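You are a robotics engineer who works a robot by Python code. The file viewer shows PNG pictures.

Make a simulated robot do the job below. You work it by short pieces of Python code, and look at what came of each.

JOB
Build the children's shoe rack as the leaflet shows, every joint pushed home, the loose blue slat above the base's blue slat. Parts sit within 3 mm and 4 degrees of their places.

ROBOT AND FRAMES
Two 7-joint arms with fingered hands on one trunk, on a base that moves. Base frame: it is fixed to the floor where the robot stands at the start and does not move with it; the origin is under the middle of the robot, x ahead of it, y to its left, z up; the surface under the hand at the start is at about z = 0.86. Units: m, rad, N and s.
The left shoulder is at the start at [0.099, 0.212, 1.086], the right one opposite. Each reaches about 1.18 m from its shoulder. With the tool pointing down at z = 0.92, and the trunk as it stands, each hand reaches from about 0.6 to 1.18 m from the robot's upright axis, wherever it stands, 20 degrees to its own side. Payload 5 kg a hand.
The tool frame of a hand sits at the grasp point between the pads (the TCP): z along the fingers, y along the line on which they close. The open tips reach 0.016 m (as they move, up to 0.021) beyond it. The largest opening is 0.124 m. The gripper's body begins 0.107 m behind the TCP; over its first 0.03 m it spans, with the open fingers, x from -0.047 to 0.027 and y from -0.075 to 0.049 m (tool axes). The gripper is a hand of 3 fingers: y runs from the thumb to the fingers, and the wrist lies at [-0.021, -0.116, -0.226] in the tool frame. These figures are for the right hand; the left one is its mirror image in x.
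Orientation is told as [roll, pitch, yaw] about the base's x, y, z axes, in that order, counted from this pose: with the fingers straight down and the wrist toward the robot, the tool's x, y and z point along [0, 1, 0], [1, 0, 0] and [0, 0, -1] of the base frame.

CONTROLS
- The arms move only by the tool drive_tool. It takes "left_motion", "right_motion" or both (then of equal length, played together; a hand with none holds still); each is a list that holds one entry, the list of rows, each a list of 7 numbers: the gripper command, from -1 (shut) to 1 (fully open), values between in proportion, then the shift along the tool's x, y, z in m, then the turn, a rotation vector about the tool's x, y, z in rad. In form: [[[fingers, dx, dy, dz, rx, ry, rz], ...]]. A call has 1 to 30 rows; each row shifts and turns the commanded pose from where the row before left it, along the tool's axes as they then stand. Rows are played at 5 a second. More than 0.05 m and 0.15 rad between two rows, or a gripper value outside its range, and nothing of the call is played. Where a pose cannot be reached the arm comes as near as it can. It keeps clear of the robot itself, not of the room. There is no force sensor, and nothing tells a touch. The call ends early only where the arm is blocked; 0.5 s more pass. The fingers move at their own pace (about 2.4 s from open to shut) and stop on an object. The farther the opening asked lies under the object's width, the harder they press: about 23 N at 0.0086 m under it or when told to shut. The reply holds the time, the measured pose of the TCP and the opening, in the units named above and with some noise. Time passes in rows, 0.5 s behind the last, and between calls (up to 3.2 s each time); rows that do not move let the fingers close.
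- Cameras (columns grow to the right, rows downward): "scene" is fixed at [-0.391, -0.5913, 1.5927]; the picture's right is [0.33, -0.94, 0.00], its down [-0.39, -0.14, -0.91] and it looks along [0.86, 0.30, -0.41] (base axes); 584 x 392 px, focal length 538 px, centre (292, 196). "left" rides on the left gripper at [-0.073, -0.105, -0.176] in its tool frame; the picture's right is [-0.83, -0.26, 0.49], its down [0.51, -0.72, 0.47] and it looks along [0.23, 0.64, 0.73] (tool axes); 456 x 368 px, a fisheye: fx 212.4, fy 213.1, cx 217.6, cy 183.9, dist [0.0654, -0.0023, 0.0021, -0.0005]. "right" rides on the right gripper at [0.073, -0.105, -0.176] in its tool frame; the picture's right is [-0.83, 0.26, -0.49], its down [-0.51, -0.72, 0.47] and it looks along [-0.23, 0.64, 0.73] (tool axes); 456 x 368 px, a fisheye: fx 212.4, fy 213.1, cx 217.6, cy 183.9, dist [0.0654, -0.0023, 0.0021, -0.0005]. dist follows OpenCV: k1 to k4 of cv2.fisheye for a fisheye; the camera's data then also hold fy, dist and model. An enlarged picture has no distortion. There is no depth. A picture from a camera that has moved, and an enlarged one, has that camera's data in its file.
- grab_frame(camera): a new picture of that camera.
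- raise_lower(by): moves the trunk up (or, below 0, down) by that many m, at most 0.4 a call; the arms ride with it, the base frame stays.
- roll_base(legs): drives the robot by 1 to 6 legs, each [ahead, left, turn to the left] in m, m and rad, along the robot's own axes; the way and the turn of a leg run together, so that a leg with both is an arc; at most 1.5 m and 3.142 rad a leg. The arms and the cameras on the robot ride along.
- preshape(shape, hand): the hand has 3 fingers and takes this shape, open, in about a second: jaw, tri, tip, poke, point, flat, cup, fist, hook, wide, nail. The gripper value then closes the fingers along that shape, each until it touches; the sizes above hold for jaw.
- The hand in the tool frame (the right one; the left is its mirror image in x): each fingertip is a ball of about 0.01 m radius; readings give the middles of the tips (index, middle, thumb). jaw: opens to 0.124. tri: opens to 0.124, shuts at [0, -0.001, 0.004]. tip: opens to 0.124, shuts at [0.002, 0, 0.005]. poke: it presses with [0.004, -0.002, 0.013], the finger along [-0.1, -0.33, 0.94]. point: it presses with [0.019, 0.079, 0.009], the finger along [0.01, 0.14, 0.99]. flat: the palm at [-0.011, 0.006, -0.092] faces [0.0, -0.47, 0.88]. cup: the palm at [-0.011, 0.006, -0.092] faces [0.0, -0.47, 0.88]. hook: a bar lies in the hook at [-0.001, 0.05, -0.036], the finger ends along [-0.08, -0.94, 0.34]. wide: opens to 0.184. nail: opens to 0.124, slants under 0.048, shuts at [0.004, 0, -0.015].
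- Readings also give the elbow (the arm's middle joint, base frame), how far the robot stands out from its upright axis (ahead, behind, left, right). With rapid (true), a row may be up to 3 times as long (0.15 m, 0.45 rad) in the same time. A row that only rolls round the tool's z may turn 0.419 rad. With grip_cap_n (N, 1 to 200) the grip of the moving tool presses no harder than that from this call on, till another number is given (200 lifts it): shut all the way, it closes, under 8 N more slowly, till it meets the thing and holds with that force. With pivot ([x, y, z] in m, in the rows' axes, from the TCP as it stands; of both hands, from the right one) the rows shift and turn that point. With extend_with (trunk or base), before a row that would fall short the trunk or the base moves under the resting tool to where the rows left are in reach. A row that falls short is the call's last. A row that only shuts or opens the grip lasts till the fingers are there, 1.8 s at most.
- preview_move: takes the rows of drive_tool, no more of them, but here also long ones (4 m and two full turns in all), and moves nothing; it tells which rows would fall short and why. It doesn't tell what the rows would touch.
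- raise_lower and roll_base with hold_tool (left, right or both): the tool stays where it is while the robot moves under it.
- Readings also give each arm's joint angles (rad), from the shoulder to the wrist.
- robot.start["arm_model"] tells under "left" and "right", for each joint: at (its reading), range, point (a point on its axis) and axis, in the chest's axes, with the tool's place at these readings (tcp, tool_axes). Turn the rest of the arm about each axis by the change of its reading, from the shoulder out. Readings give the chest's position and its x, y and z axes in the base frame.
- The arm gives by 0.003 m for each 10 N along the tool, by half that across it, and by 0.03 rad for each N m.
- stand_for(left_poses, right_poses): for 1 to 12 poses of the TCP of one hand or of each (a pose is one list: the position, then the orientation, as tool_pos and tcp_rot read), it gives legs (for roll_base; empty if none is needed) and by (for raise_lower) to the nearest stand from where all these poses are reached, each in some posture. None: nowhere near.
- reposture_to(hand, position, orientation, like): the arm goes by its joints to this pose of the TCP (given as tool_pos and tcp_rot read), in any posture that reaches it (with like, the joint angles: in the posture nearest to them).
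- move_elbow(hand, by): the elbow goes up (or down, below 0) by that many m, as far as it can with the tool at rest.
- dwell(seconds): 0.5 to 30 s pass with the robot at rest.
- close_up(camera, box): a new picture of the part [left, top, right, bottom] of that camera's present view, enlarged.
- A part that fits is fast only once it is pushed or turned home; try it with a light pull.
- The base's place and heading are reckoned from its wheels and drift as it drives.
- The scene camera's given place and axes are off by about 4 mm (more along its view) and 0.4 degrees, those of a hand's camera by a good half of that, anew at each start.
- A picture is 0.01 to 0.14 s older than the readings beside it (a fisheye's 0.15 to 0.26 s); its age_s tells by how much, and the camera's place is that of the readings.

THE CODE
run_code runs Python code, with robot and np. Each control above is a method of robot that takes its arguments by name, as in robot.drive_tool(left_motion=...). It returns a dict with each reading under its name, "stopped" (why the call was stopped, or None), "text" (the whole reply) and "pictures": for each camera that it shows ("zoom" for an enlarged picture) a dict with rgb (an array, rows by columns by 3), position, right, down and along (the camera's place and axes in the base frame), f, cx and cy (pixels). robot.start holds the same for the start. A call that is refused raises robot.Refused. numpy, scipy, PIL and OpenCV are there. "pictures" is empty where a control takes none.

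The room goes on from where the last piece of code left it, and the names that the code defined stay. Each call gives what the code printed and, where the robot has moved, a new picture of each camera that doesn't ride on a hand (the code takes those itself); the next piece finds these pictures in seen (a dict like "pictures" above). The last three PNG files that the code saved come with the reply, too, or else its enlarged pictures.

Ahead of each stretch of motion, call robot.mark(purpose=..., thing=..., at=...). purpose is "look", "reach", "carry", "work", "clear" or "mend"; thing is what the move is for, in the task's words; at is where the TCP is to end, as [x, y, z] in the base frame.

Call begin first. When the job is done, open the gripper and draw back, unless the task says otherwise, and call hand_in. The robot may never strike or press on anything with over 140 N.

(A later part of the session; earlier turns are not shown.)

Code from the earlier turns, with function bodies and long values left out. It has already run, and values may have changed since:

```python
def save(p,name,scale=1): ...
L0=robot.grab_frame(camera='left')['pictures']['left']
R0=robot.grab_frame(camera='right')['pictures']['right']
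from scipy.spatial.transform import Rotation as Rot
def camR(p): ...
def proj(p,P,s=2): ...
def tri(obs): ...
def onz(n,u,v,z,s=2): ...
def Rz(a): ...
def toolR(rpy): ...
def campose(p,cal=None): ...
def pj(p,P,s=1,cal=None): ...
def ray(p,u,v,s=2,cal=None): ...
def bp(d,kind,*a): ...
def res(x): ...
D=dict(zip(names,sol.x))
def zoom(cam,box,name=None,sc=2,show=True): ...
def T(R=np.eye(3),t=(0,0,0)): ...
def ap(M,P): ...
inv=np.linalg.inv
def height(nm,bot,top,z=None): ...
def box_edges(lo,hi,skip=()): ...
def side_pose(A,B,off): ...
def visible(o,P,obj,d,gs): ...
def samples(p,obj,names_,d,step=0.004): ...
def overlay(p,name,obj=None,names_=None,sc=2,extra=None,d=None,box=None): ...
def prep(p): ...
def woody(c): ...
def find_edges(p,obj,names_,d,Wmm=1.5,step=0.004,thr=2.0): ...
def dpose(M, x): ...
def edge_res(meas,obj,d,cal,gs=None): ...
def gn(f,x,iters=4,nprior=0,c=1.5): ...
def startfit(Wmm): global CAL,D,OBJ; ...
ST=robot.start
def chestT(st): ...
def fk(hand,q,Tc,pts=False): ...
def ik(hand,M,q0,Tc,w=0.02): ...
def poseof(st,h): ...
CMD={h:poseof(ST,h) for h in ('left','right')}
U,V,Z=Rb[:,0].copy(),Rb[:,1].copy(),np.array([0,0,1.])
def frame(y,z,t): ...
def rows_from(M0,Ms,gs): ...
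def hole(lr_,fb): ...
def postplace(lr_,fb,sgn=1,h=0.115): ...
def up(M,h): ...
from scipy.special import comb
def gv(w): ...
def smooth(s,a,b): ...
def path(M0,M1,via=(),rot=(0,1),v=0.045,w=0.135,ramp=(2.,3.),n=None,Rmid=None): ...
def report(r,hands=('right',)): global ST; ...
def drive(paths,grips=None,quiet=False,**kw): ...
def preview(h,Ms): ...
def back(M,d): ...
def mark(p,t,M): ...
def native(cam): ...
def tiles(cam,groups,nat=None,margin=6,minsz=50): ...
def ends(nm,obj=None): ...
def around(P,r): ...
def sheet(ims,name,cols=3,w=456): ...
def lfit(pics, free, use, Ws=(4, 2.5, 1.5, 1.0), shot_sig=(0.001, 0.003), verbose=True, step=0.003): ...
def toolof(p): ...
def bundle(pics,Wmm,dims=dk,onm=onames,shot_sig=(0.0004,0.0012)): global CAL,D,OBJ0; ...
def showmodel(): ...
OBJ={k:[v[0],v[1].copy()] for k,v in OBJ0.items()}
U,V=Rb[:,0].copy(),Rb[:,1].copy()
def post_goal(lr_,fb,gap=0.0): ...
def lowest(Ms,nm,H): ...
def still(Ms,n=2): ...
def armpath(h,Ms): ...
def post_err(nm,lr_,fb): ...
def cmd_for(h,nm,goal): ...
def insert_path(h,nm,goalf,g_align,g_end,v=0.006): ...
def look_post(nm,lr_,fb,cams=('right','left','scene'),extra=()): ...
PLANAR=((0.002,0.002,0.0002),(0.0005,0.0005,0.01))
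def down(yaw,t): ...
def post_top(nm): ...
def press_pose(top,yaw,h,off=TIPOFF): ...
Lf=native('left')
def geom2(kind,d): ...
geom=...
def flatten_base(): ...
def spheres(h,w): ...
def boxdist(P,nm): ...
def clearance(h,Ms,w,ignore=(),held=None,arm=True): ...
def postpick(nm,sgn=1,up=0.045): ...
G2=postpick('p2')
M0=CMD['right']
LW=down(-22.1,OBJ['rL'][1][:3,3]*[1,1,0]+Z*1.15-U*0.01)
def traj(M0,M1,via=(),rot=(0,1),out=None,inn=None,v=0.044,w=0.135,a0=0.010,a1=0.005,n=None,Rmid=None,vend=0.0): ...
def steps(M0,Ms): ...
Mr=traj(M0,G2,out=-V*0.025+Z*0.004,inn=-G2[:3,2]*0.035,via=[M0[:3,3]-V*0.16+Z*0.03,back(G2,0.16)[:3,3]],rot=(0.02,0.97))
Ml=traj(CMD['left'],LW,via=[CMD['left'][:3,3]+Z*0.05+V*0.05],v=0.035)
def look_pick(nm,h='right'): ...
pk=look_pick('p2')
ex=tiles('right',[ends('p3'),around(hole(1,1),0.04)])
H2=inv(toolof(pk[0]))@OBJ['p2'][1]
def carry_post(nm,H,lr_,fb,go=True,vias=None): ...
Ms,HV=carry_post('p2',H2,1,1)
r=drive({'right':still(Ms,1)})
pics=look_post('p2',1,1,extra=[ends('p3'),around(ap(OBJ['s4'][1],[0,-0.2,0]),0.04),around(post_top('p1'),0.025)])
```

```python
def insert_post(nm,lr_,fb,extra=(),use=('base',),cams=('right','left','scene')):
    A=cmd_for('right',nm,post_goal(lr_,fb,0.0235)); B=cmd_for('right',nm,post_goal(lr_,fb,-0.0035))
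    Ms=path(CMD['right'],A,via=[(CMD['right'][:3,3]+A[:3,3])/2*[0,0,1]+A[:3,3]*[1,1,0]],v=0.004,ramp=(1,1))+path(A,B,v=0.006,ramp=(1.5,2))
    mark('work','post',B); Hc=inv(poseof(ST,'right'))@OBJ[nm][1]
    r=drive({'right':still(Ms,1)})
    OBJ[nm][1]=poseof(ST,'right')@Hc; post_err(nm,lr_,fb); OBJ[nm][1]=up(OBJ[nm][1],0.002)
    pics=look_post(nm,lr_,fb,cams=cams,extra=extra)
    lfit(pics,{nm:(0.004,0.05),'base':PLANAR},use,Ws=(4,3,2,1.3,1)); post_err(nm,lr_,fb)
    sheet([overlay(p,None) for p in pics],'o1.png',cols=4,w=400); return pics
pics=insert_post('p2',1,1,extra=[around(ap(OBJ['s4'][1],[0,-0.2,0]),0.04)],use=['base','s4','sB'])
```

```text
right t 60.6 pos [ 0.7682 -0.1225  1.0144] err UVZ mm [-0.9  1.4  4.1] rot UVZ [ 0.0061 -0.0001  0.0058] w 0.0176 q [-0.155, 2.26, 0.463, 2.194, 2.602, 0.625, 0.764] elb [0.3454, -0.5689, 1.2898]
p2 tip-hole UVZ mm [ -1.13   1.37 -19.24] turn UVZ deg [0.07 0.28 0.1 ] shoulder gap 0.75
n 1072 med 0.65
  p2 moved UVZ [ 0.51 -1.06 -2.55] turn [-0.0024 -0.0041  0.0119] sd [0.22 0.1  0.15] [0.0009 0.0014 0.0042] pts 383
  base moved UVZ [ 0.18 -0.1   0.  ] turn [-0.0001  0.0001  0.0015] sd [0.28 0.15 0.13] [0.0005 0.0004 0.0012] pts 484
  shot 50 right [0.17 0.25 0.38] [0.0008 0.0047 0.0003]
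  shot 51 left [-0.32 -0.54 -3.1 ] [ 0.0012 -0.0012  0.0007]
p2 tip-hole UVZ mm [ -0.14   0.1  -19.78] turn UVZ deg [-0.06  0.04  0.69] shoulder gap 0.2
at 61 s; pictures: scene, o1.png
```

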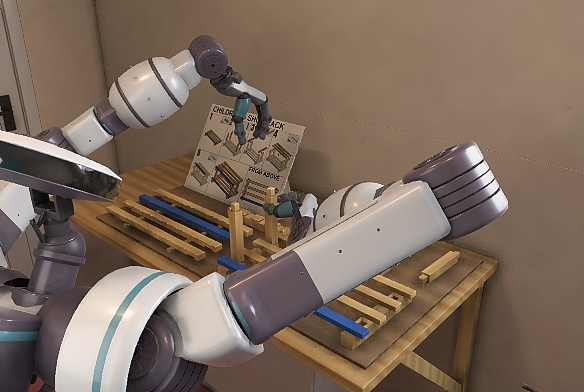

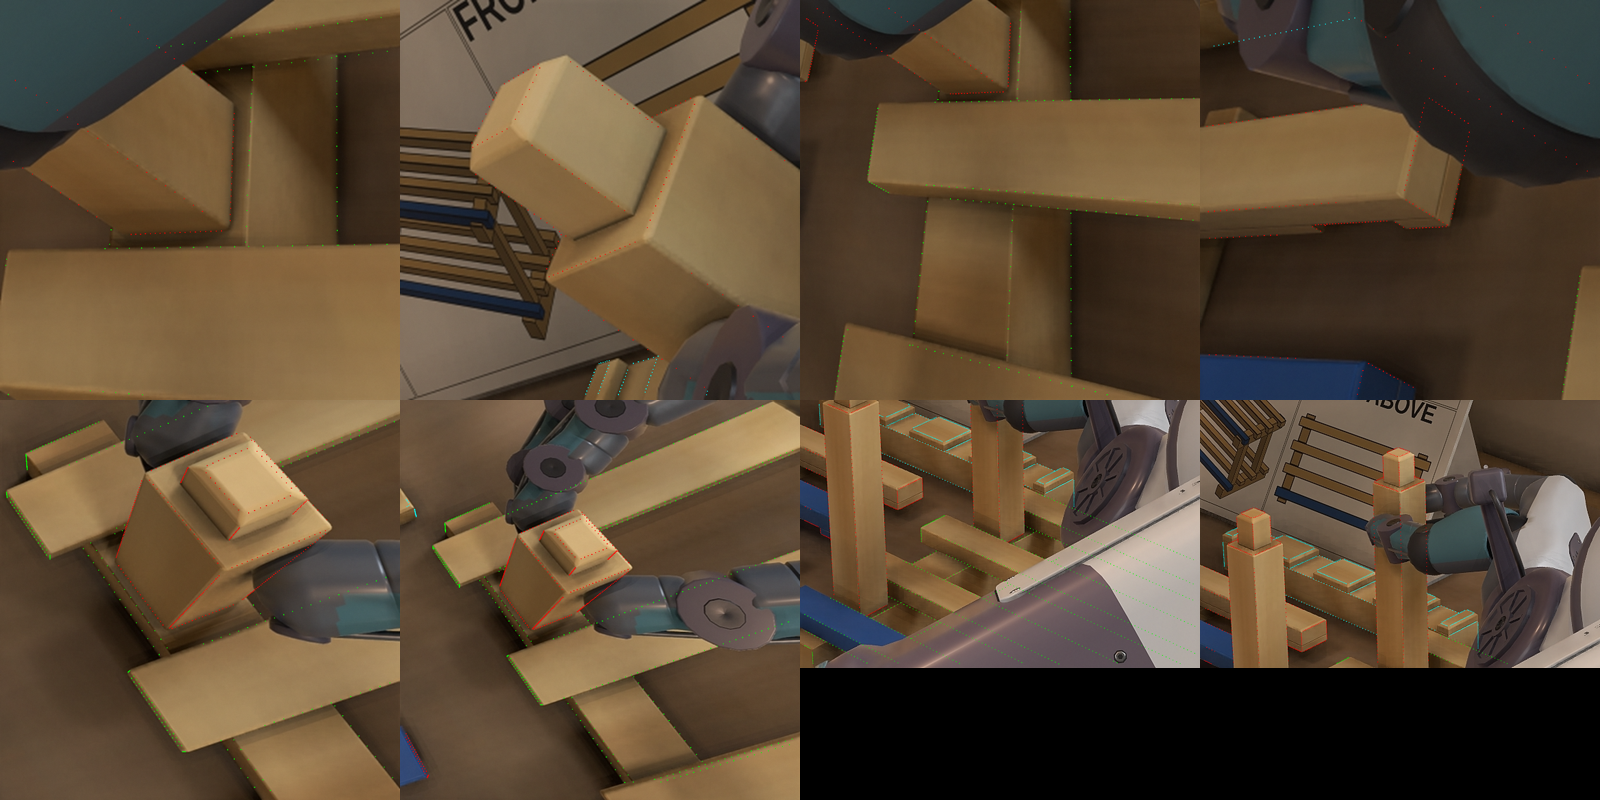

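```python
def next_post(prev,nm,via1=None,go=True):
    G=postpick(nm); M0=up(CMD['right'],0.0)
    Mr=traj(M0,G,out=-V*0.025+Z*0.004,inn=-G[:3,2]*0.035,via=[M0[:3,3]+(via1 if via1 is not None else -V*0.13+Z*0.04),back(G,0.15)[:3,3]],rot=(0.02,0.97))
    steps(M0,Mr); clearance('right',Mr,0.046); preview('right',Mr); return G,Mr
G3,Mr=next_post('p2','p3')
def do_pick(nm,G,Mr,ex_groups,use):
    mark('clear','post',CMD['right'])
    r=drive({'right':[CMD['right']]},{'right':gv(0.046)},quiet=True)
    mark('reach','post',G)
    r=drive({'right':Mr})
    r=drive({'right':[G]},{'right':-1}); print(r['right_fingertips'])
    M=OBJ[nm][1]; pk=tiles('right',[around(ap(M,[0,0,-0.07]),0.024),around(ap(M,[0,0,0.075]),0.022),*ex_groups])
    lfit(pk,{nm:(0.003,0.04)},use,Ws=(4,3,2,1.3,1))
    H=inv(toolof(pk[0]))@OBJ[nm][1]; print(H); return H,pk
```

```text
24 [0.005 0.012 0.02  0.026 0.02  0.016 0.014 0.013 0.012 0.012 0.011 0.011 0.012 0.012 0.012 0.013 0.015 0.018 0.024 0.022 0.017 0.013 0.008 0.003]
right clear {'p2': (0.0049, 0, 2), 'p3': (0.0073, 21, 2), 'rR': (0.0119, 23, 5)} ik 0.001
right 24 ['every row is in reach', 'right fingertips at the last pose, as now bent (base frame): [[0.845, -0.325, 0.883], [0.867, -0.333, 0.888], [0.839, -0.363, 0.887]]']
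at 61 s; pictures: scene
```

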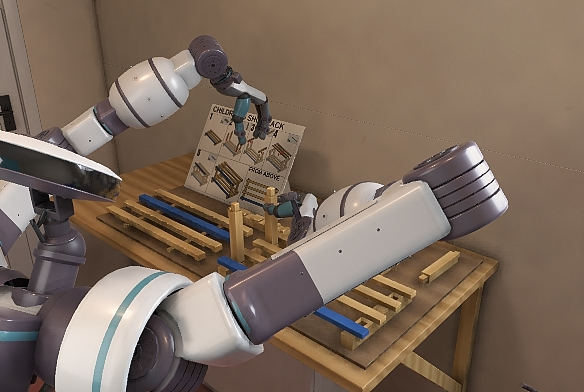

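```python
H3,pk=do_pick('p3',G3,Mr,[around(ap(OBJ['rR'][1],[-0.07,0,0.02]),0.045),around(ap(OBJ['base'][1],[0.09,0.1,0.04]),0.04),around(hole(1,1),0.04)],['base','rR'])
sheet([overlay(p,None) for p in pk],'o1.png')
Ms,HV=carry_post('p3',H3,-1,-1)
for q,e,P in armpath('right',Ms)[::4]: print(q.round(2),round(e,3),P[3].round(2),P[5].round(2))
```

```text
right t 67.6 pos [ 0.8448 -0.3421  0.8906] err UVZ mm [-0.5  1.6  0.9] rot UVZ [0.0019 0.0025 0.0039] w 0.0462 q [-0.71, 2.114, 1.292, 1.503, 2.084, -0.923, -0.984] elb [0.3688, -0.6065, 1.1439]
right t 69.3 pos [ 0.8448 -0.342   0.8909] err UVZ mm [-0.6  1.7  1.2] rot UVZ [0.002  0.0005 0.0039] w 0.022 q [-0.709, 2.112, 1.292, 1.503, 2.084, -0.923, -0.984] elb [0.3688, -0.6065, 1.1439]
[[0.0078, 0.0167, 0.0052], [-0.0169, 0.019, 0.0052], [0.0008, -0.0258, 0.0038]]
n 470 med 0.52
  p3 moved UVZ [-0.39 -0.01  0.14] turn [ 0.0109  0.0064 -0.0097] sd [0.43 0.17 0.51] [0.0072 0.0046 0.0025] pts 88
  shot 53 right [ 1.67  0.67 -0.13] [ 0.0027 -0.0006  0.0007]
[[ 0.2129 -0.0153 -0.9769 -0.041 ]
 [ 0.0065  0.9999 -0.0143 -0.0047]
 [ 0.977  -0.0033  0.213   0.0184]
 [ 0.      0.      0.      1.    ]]
23 [0.005 0.012 0.02  0.027 0.033 0.03  0.027 0.025 0.024 0.023 0.023 0.023 0.023 0.022 0.022 0.022 0.022 0.022 0.021 0.017 0.012 0.007 0.003]
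[0.873 0.884 0.903 0.923 0.943 0.954 0.96  0.962 0.963 0.962 0.96  0.958 0.955 0.953 0.95  0.948 0.945 0.943 0.938 0.932 0.921 0.914 0.911]
right clear {'rR': (0.0247, 0, 5), 'base': (0.01, 22, 'held')} ik 0.0
right 23 ['every row is in reach', 'right fingertips at the last pose, as now bent (base frame): [[0.53, -0.429, 1.05], [0.531, -0.434, 1.027], [0.49, -0.415, 1.042]]']
[-0.7   2.11  1.29  1.51  2.08 -0.93 -0.97] 0.0 [ 0.37 -0.61  1.14] [ 0.78 -0.44  1.12]
[-0.61  2.05  1.33  1.52  2.17 -1.01 -0.83] 0.0 [ 0.34 -0.62  1.16] [ 0.76 -0.47  1.19]
[-0.55  1.82  1.36  1.68  2.33 -0.94 -0.47] 0.0 [ 0.24 -0.67  1.14] [ 0.66 -0.55  1.21]
[-0.53  1.54  1.37  1.9   2.39 -0.79 -0.08] 0.0 [ 0.12 -0.69  1.09] [ 0.54 -0.59  1.18]
[-0.6   1.24  1.42  2.15  2.37 -0.6   0.34] 0.0 [-0.02 -0.68  1.04] [ 0.41 -0.6   1.13]
[-0.69  1.01  1.4   2.31  2.39 -0.45  0.54] 0.0 [-0.12 -0.64  1.03] [ 0.32 -0.59  1.08]
at 69 s; pictures: scene, o1.png
```

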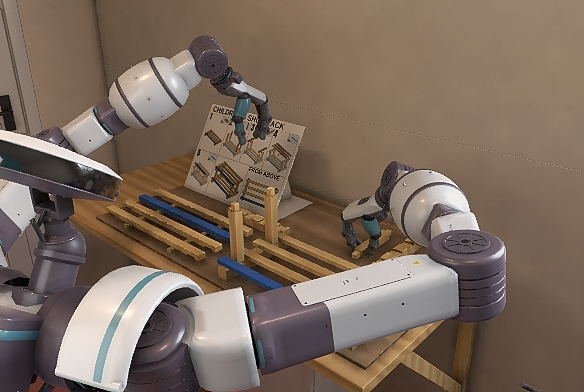

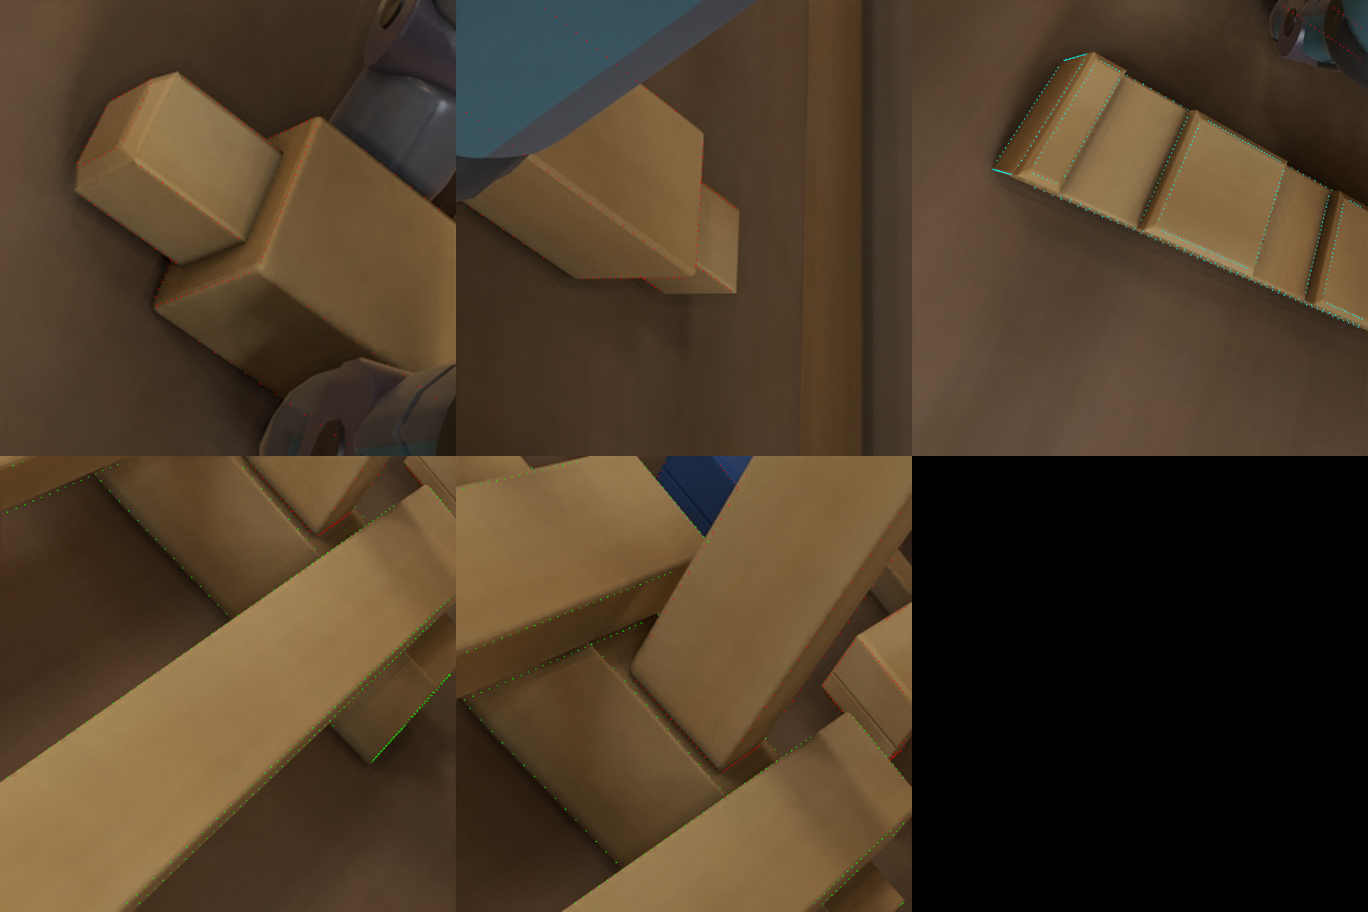

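```python
def fray(p,u,v,s=2):
    o,R=campose(p); x=(u/s-p['cx'])/p['f'];y=(v/s-p['cy'])/p['fy']; td=np.hypot(x,y); t=td; k=p['dist']
    for _ in range(20): t=td/(1+k[0]*t**2+k[1]*t**4+k[2]*t**6+k[3]*t**8)
    return o,R.T@np.array([np.sin(t)*x/td,np.sin(t)*y/td,np.cos(t)])
def tri2(rs):
    A=np.zeros((3,3));b=np.zeros(3)
    for o,d in rs: M=np.eye(3)-np.outer(d,d);A+=M;b+=M@o
    P=np.linalg.solve(A,b); return P,[round(float(np.linalg.norm(np.cross(P-o,d))),3) for o,d in rs]
R0['cam']='right';L0['cam']='left'
print(tri2([fray(R0,537,617),fray(Lf,637,162)]), tri2([fray(R0,712,715),fray(Lf,682,18)]), tri2([fray(R0,505,672),fray(Lf,680,158)]))
sc=native('scene'); save(sc,'o2.png',2); save(native('left'),'o1.png',2)
for P in ([0.32,-0.59,1.0],[0.1,-0.62,0.97],[0.4,-0.8,0.9]): print(P,pj(Lf,P,2),pj(R0,P,2))
save(Lf,'o3.png',2)
```

```text
(array([ 0.7371, -1.048 ,  0.5395]), [0.001, 0.001]) (array([ 0.5644, -1.3853,  0.7879]), [0.002, 0.002]) (array([ 0.601 , -0.9106,  0.641 ]), [0.007, 0.007])
[0.32, -0.59, 1.0] [[874.8465  68.7277]] [[377.7435 962.0041]]
[0.1, -0.62, 0.97] [[1016.819    89.8941]] [[ 323.925  1122.6758]]
[0.4, -0.8, 0.9] [[780.9591  66.549 ]] [[535.13   830.9346]]
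at 69 s; pictures: o2.png, o1.png, o3.png
```

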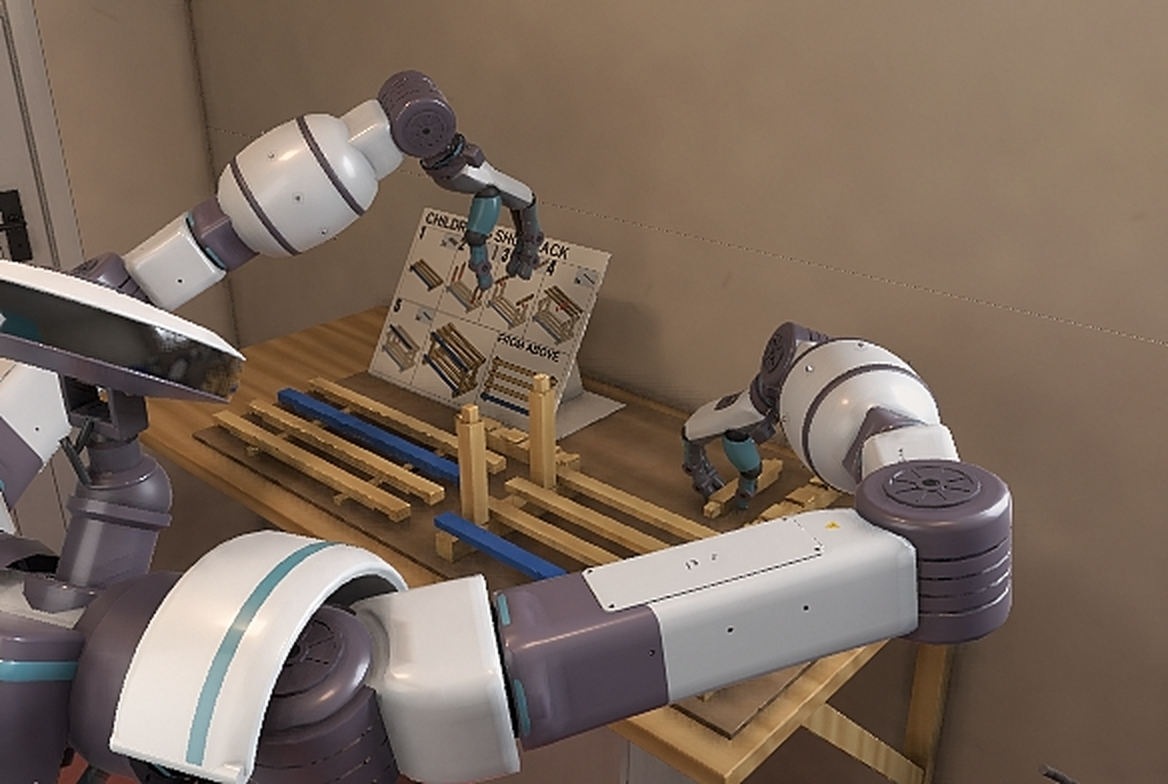

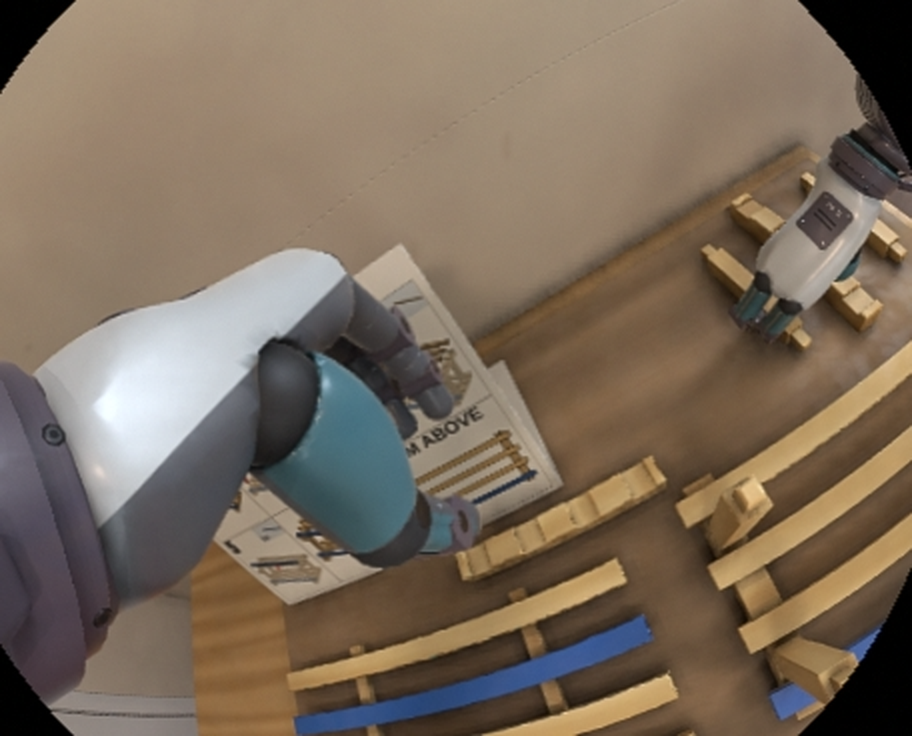

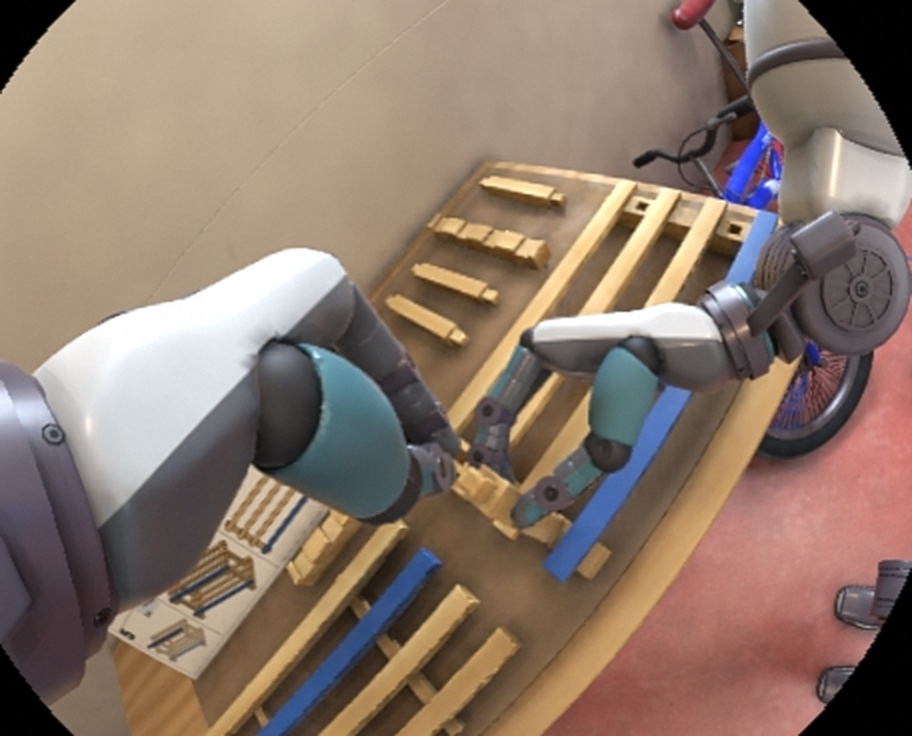

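```python
def clearance(h,Ms,w,ignore=(),held=None,arm=True):
    s=spheres(h,w); A=armpath(h,Ms) if arm else None; out={}
    for i,M in enumerate(Ms):
        P=ap(M,s[:,:3]); R_=s[:,3]; lab=list(range(len(s)))
        if arm:
            J=A[i][2]; t=np.linspace(0,1,9)[:,None]; P=np.r_[P,J[3]*(1-t)+J[5]*t,J[1]*(1-t)+J[3]*t]; R_=np.r_[R_,[.075,.06,.055,.06,.085,.092,.08,.05,.055],[.06]*9]; lab+=['fore%d'%k for k in range(9)]+['upper']*9
        if held:
            nm,H=held; k=OBJ[nm][0]; E=geom(k,D)[1]; Q=np.concatenate([E[:,0]*(1-t_)+E[:,1]*t_ for t_ in np.linspace(0,1,9)]); Q=ap(M@H,Q); P=np.r_[P,Q];R_=np.r_[R_,np.zeros(len(Q))]; lab+=['held']*len(Q)
        for nm in OBJ:
            if nm in ignore or (held and nm==held[0]): continue
            d=boxdist(P,nm)-R_; j=d.argmin()
            if d[j]<out.get(nm,(0.05,))[0]: out[nm]=(round(float(d[j]),4),i,lab[j])
    print(h,'clear',out,'ik',None if not arm else round(max(a[1] for a in A),3))
mark('carry','post',up(HV,-0.03))
r=drive({'right':still(Ms,2)})
OBJ['p3'][1]=poseof(ST,'right')@H3
EX=[around(post_top('p1')-Z*0.07,0.09),ends('p4'),ends('rR')]
pics=look_post('p3',-1,-1,cams=('right','scene'),extra=EX)+tiles('scene',[around(hole(1,-1)+Z*0.03,0.07),around(hole(1,1)+Z*0.03,0.07)],minsz=66)
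lfit(pics,{'p3':(0.004,0.05),'base':PLANAR},['base','p4','rR'],Ws=(4,3,2,1.3,1)); post_err('p3',-1,-1)
sheet([overlay(p,None) for p in pics],'o1.png',cols=4,w=400)
```

```text
right t 74.4 pos [ 0.512  -0.4286  1.0436] err UVZ mm [ 0.5 -0.1  0.4] rot UVZ [ 0.0021 -0.0046  0.008 ] w 0.019 q [-0.641, 1.004, 1.363, 2.297, 2.379, -0.469, 0.527] elb [-0.1165, -0.632, 1.0093]
n 1578 med 0.83
  p3 moved UVZ [ 0.59 -1.12 -2.22] turn [-0.0059  0.0137  0.0203] sd [0.31 0.08 0.23] [0.0008 0.0015 0.0045] pts 240
  base moved UVZ [-0.11 -0.1   0.06] turn [ 0.0003  0.0003 -0.0012] sd [0.19 0.07 0.13] [0.0002 0.0003 0.0003] pts 1255
  shot 54 right [-1.04 -0.57 -0.04] [0.0001 0.0007 0.0011]
p3 tip-hole UVZ mm [ 0.76 -1.51  8.15] turn UVZ deg [-0.23  0.51  1.69] shoulder gap 28.14
at 74 s; pictures: scene, o1.png
```

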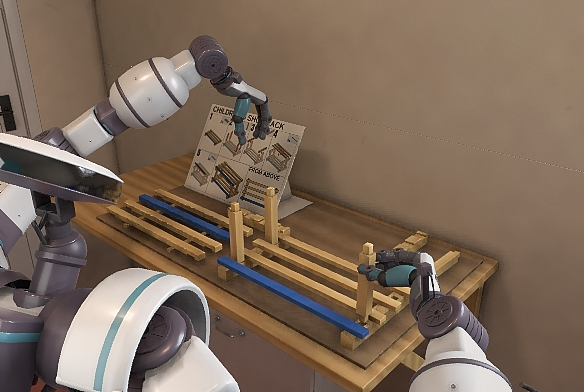

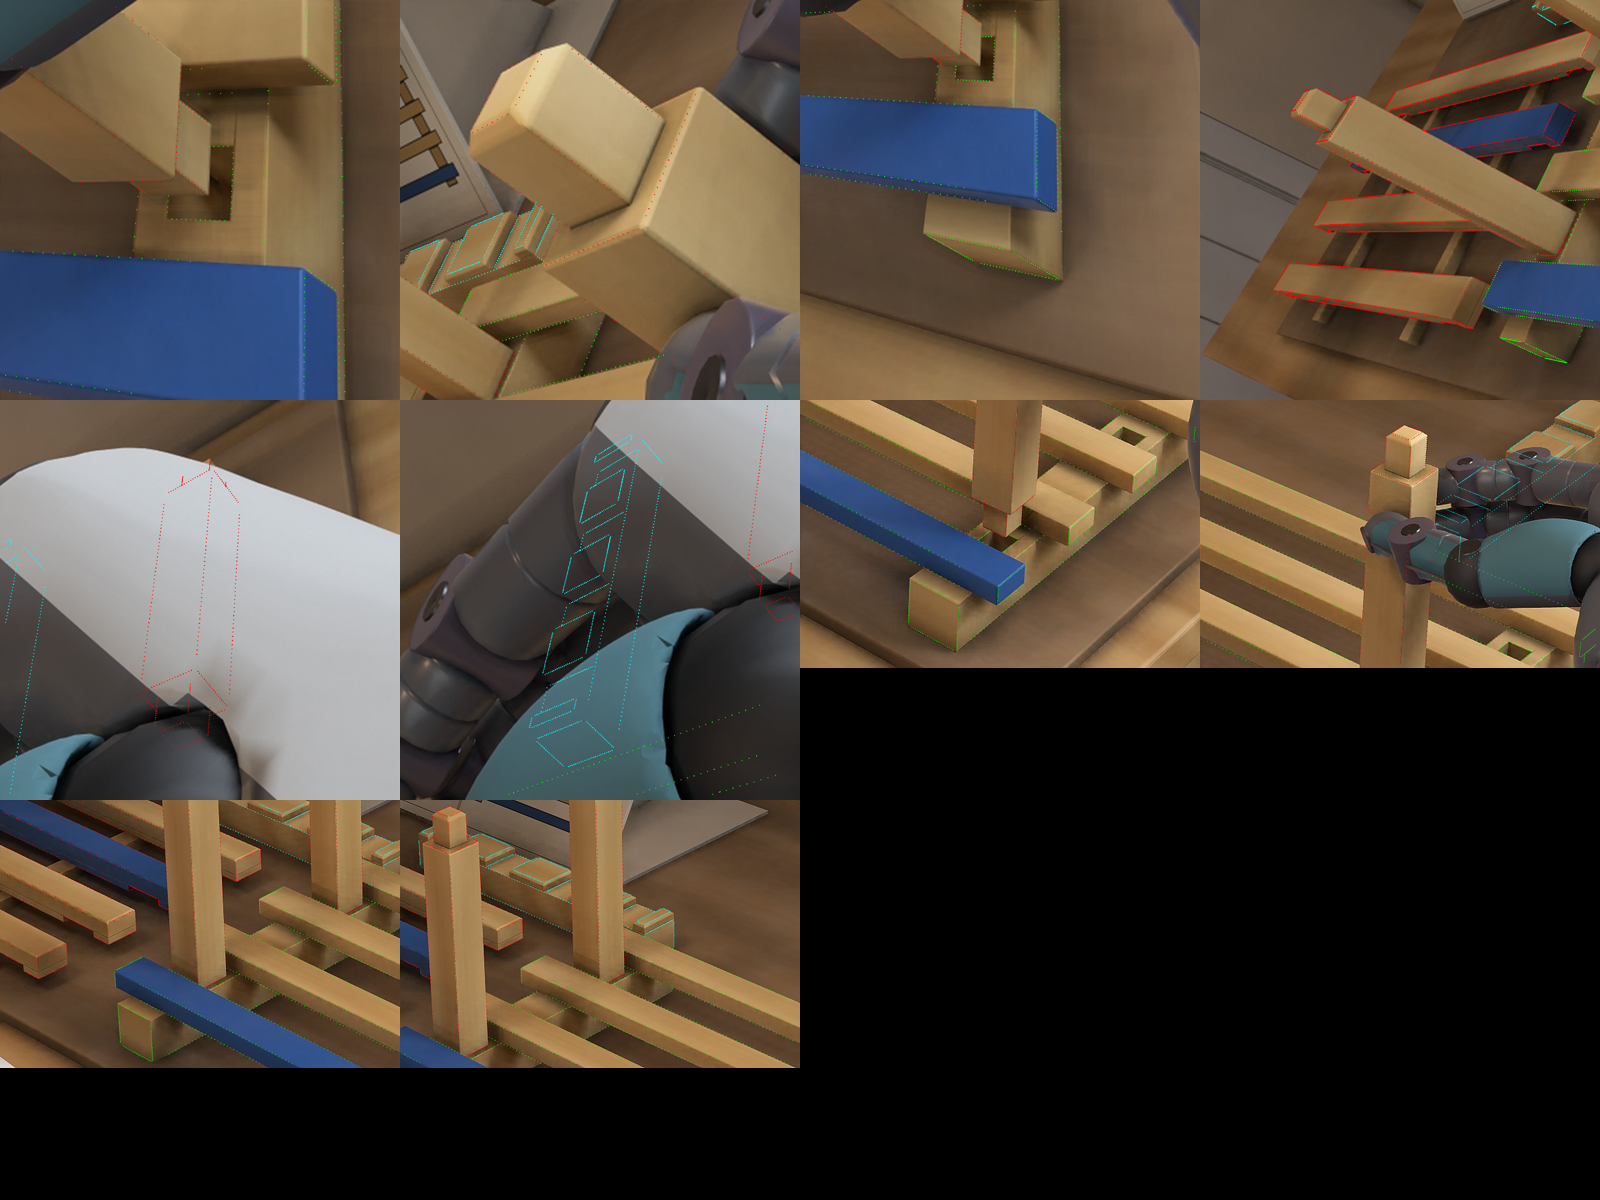

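```python
pics=insert_post('p3',-1,-1,extra=[around(hole(1,-1)+Z*0.03,0.07)],use=['base'],cams=('right','scene'))
G4,Mr=next_post('p3','p4',via1=-V*0.15+Z*0.08)
for q,e,P in armpath('right',Mr)[::4]: print(q.round(2),round(e,3),P[3].round(2),P[5].round(2))
```

```text
right t 76.7 pos [ 0.5099 -0.429   1.0146] err UVZ mm [ 0.9 -2.2  3. ] rot UVZ [ 0.0069 -0.004   0.0057] w 0.019 q [-0.623, 0.976, 1.264, 2.316, 2.367, -0.407, 0.461] elb [-0.1292, -0.6274, 1.0017]
p3 tip-hole UVZ mm [  0.33  -1.34 -20.8 ] turn UVZ deg [ 0.29  0.04 -0.13] shoulder gap -0.81
n 1041 med 0.89
  p3 moved UVZ [-0.69  2.36 -1.02] turn [-0.0042 -0.0041  0.001 ] sd [0.34 0.09 0.26] [0.0008 0.0017 0.0047] pts 209
  base moved UVZ [ 0.24  0.14 -0.06] turn [ 0.0001  0.0001 -0.0013] sd [0.27 0.08 0.18] [0.0004 0.0003 0.0005] pts 814
  shot 57 right [-0.39 -0.03 -0.48] [-0.0009  0.0007 -0.0005]
p3 tip-hole UVZ mm [  0.01   0.42 -19.74] turn UVZ deg [ 0.04 -0.2   0.  ] shoulder gap 0.25
24 [0.005 0.012 0.02  0.026 0.021 0.017 0.017 0.018 0.018 0.019 0.02  0.02  0.021 0.022 0.023 0.024 0.025 0.028 0.027 0.022 0.017 0.013 0.008 0.003]
right clear {'p3': (0.0054, 0, 2), 'p4': (0.0073, 21, 2), 'rR': (0.0342, 23, 6)} ik 0.0
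right 24 ['every row is in reach', 'right fingertips at the last pose, as now bent (base frame): [[0.787, -0.508, 0.885], [0.808, -0.517, 0.889], [0.777, -0.545, 0.887]]']
[-0.63  0.97  1.27  2.31  2.37 -0.42  0.46] 0.0 [-0.13 -0.62  1.  ] [ 0.31 -0.59  1.04]
[-0.51  1.01  1.34  2.11  2.43 -0.73  0.27] 0.0 [-0.1  -0.64  0.99] [ 0.33 -0.68  1.09]
[-0.41  1.28  1.3   1.84  2.43 -0.99 -0.14] 0.0 [ 0.01 -0.68  1.03] [ 0.44 -0.72  1.14]
[-0.41  1.55  1.26  1.64  2.38 -1.13 -0.56] 0.0 [ 0.12 -0.69  1.09] [ 0.56 -0.71  1.19]
[-0.47  1.77  1.23  1.51  2.25 -1.16 -0.94] 0.0 [ 0.22 -0.67  1.14] [ 0.66 -0.65  1.2 ]
[-0.57  1.88  1.19  1.45  2.17 -1.06 -1.18] 0.0 [ 0.27 -0.66  1.14] [ 0.71 -0.62  1.14]
at 77 s; pictures: scene, o1.png
```

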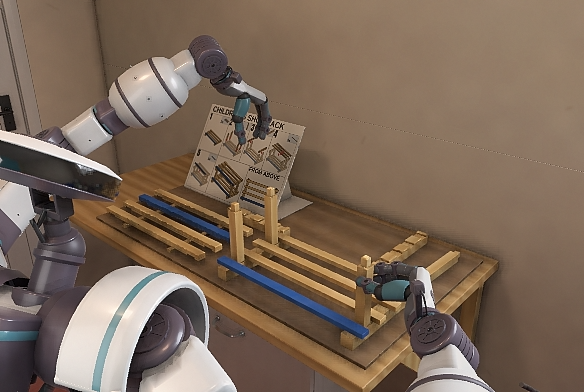

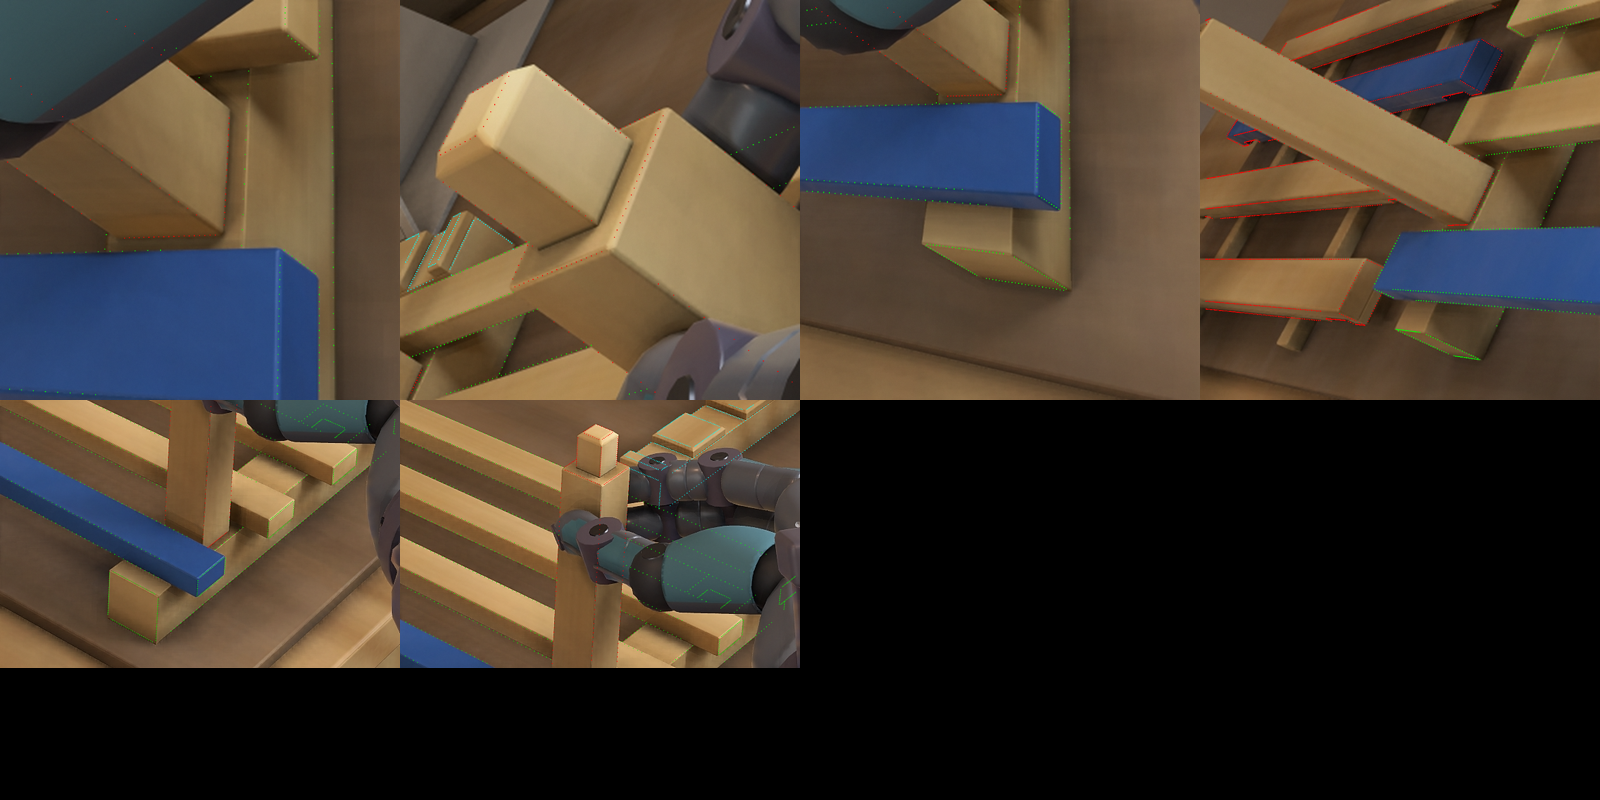

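```python
H4,pk=do_pick('p4',G4,Mr,[around(ap(OBJ['rR'][1],[-0.07,0,0.02]),0.045),around(hole(-1,1),0.04)],['base','rR'])
sheet([overlay(p,None) for p in pk],'o1.png')
M0=CMD['right']; HV=post_goal(-1,1,0.030)@inv(H4)
Ms,HV=carry_post('p4',H4,-1,1,vias=[M0[:3,3]+Z*0.15,(M0[:3,3]+HV[:3,3])/2*[1,1,0]+Z*1.10-V*0.03,HV[:3,3]+Z*0.05])
```

```text
right t 83.4 pos [ 0.7872 -0.5264  0.8908] err UVZ mm [1.6 1.1 1.1] rot UVZ [ 0.0021  0.0034 -0.0001] w 0.0461 q [-0.569, 1.894, 1.136, 1.435, 2.199, -1.026, -1.211] elb [0.2747, -0.657, 1.1422]
right t 85.1 pos [ 0.7856 -0.525   0.8892] err UVZ mm [-0.4  1.8 -0.5] rot UVZ [ 0.0021  0.0034 -0.0001] w 0.0203 q [-0.569, 1.894, 1.136, 1.436, 2.199, -1.026, -1.21] elb [0.2736, -0.6574, 1.1379]
[[0.0082, 0.0182, 0.0058], [-0.0161, 0.0172, 0.0054], [0.0005, -0.024, 0.0042]]
n 374 med 0.51
  p4 moved UVZ [-0.27 -0.35  0.61] turn [ 0.0103  0.0002 -0.0153] sd [0.43 0.17 0.52] [0.007  0.0045 0.0025] pts 89
  shot 59 right [0.28 0.54 0.18] [-0.0006 -0.0048 -0.0022]
[[ 0.2096 -0.0142 -0.9777 -0.0416]
 [ 0.0069  0.9999 -0.013  -0.0037]
 [ 0.9778 -0.004   0.2097  0.0172]
 [ 0.      0.      0.      1.    ]]
22 [0.005 0.012 0.02  0.028 0.031 0.025 0.02  0.017 0.016 0.014 0.013 0.013 0.012 0.012 0.011 0.011 0.011 0.012 0.014 0.012 0.008 0.003]
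[0.874 0.887 0.905 0.927 0.946 0.957 0.962 0.964 0.963 0.962 0.96  0.957 0.955 0.952 0.95  0.947 0.944 0.94  0.933 0.921 0.914 0.911]
right clear {'rR': (0.0418, 0, 6), 'base': (0.01, 21, 'held')} ik 0.0
right 22 ['every row is in reach', 'right fingertips at the last pose, as now bent (base frame): [[0.644, -0.474, 1.051], [0.642, -0.478, 1.027], [0.605, -0.461, 1.043]]']
at 85 s; pictures: scene, o1.png
```

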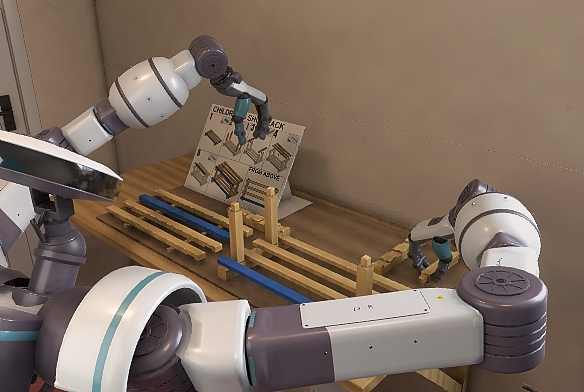

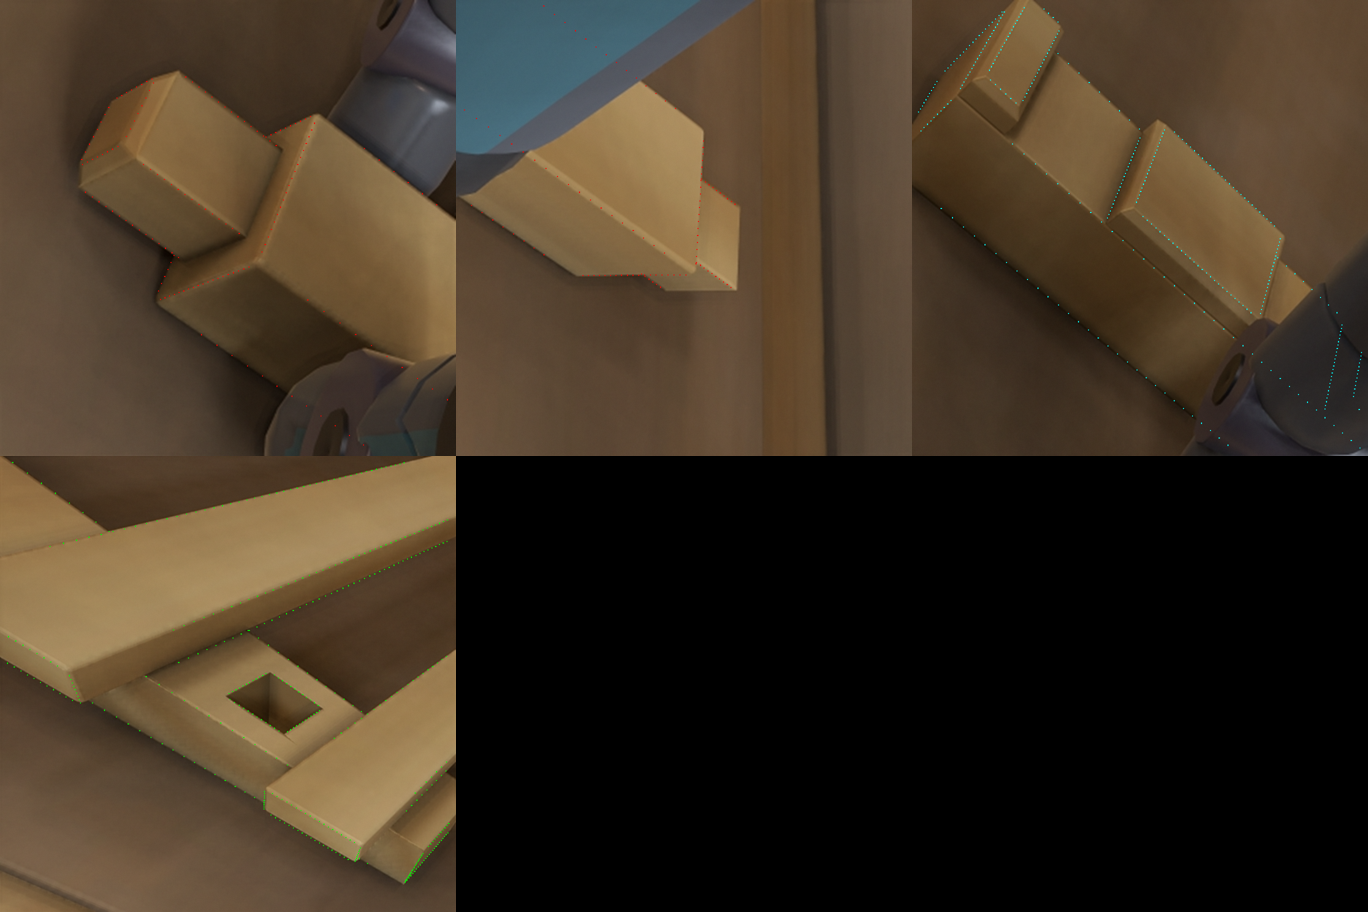

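```python
mark('carry','post',up(HV,-0.03))
r=drive({'right':still(Ms,2)})
OBJ['p4'][1]=poseof(ST,'right')@H4
pics=look_post('p4',-1,1,cams=('right','scene'),extra=[around(hole(1,-1)+Z*0.03,0.07)])+tiles('scene',[around(hole(1,-1)+Z*0.03,0.07),around(hole(-1,-1),0.05)],minsz=66)
lfit(pics,{'p4':(0.004,0.05),'base':PLANAR},['base'],Ws=(4,3,2,1.3,1)); post_err('p4',-1,1)
sheet([overlay(p,None) for p in pics],'o1.png',cols=4,w=400)
```

```text
right t 90.2 pos [ 0.6268 -0.4742  1.0436] err UVZ mm [2.7 0.3 0.2] rot UVZ [ 0.0022 -0.0023  0.0061] w 0.0182 q [-0.504, 1.248, 1.201, 2.037, 2.429, -0.449, 0.466] elb [-0.0045, -0.6763, 1.0234]
n 1337 med 0.87
  p4 moved UVZ [-1.48  2.77 -0.53] turn [0.0115 0.0309 0.0231] sd [0.29 0.07 0.2 ] [0.0007 0.0017 0.0048] pts 265
  base moved UVZ [-0.25  0.01  0.06] turn [-0.0002  0.0001  0.0007] sd [0.18 0.06 0.13] [0.0002 0.0003 0.0003] pts 1054
  shot 60 right [-1.47  0.02 -0.6 ] [-0.0012  0.0005  0.004 ]
p4 tip-hole UVZ mm [-1.25  4.35  9.67] turn UVZ deg [0.81 1.64 1.63] shoulder gap 29.64
at 90 s; pictures: scene, o1.png
```

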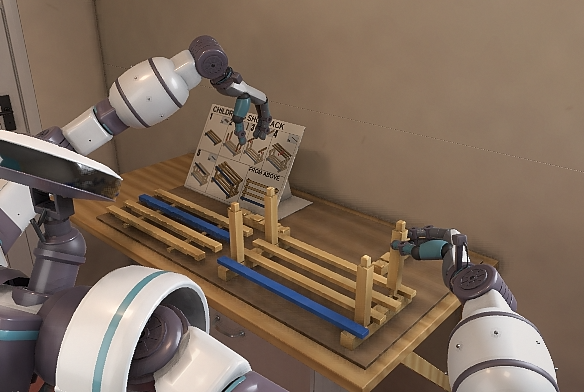

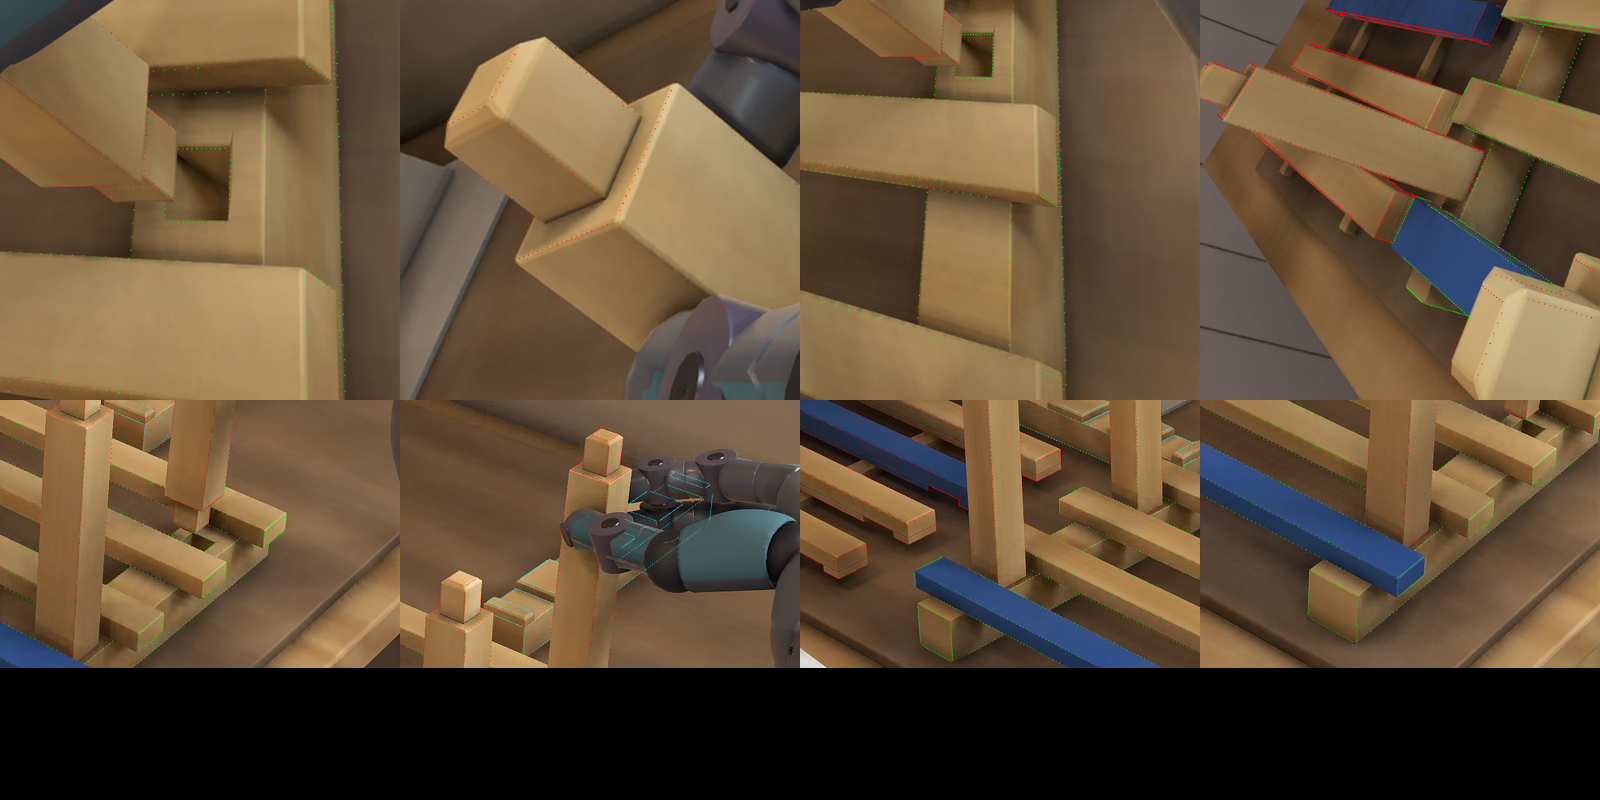

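```python
pics=insert_post('p4',-1,1,extra=[around(hole(1,-1)+Z*0.03,0.07)],use=['base'],cams=('right','scene'))
```

```text
right t 92.5 pos [ 0.6212 -0.4752  1.0148] err UVZ mm [ 0.8 -0.2  4.3] rot UVZ [ 0.0009 -0.0005  0.0032] w 0.0185 q [-0.478, 1.216, 1.126, 2.061, 2.409, -0.394, 0.407] elb [-0.0165, -0.6715, 1.015]
p4 tip-hole UVZ mm [ -2.09  -0.58 -19.44] turn UVZ deg [-0.06  0.1  -0.17] shoulder gap 0.54
n 691 med 0.92
  p4 moved UVZ [ 0.27 -0.04 -2.57] turn [-0.0066  0.0089  0.0072] sd [0.39 0.08 0.31] [0.001  0.0026 0.0059] pts 213
  base moved UVZ [ 0.16  0.04 -0.03] turn [ 0.0001 -0.0005 -0.0019] sd [0.32 0.08 0.18] [0.0005 0.0004 0.0009] pts 460
  shot 63 right [-0.1  -0.66 -0.59] [0.0002 0.002  0.0029]
p4 tip-hole UVZ mm [ -2.41  -1.13 -19.99] turn UVZ deg [-0.45  0.64  0.35] shoulder gap -0.0
at 93 s; pictures: scene, o1.png
```

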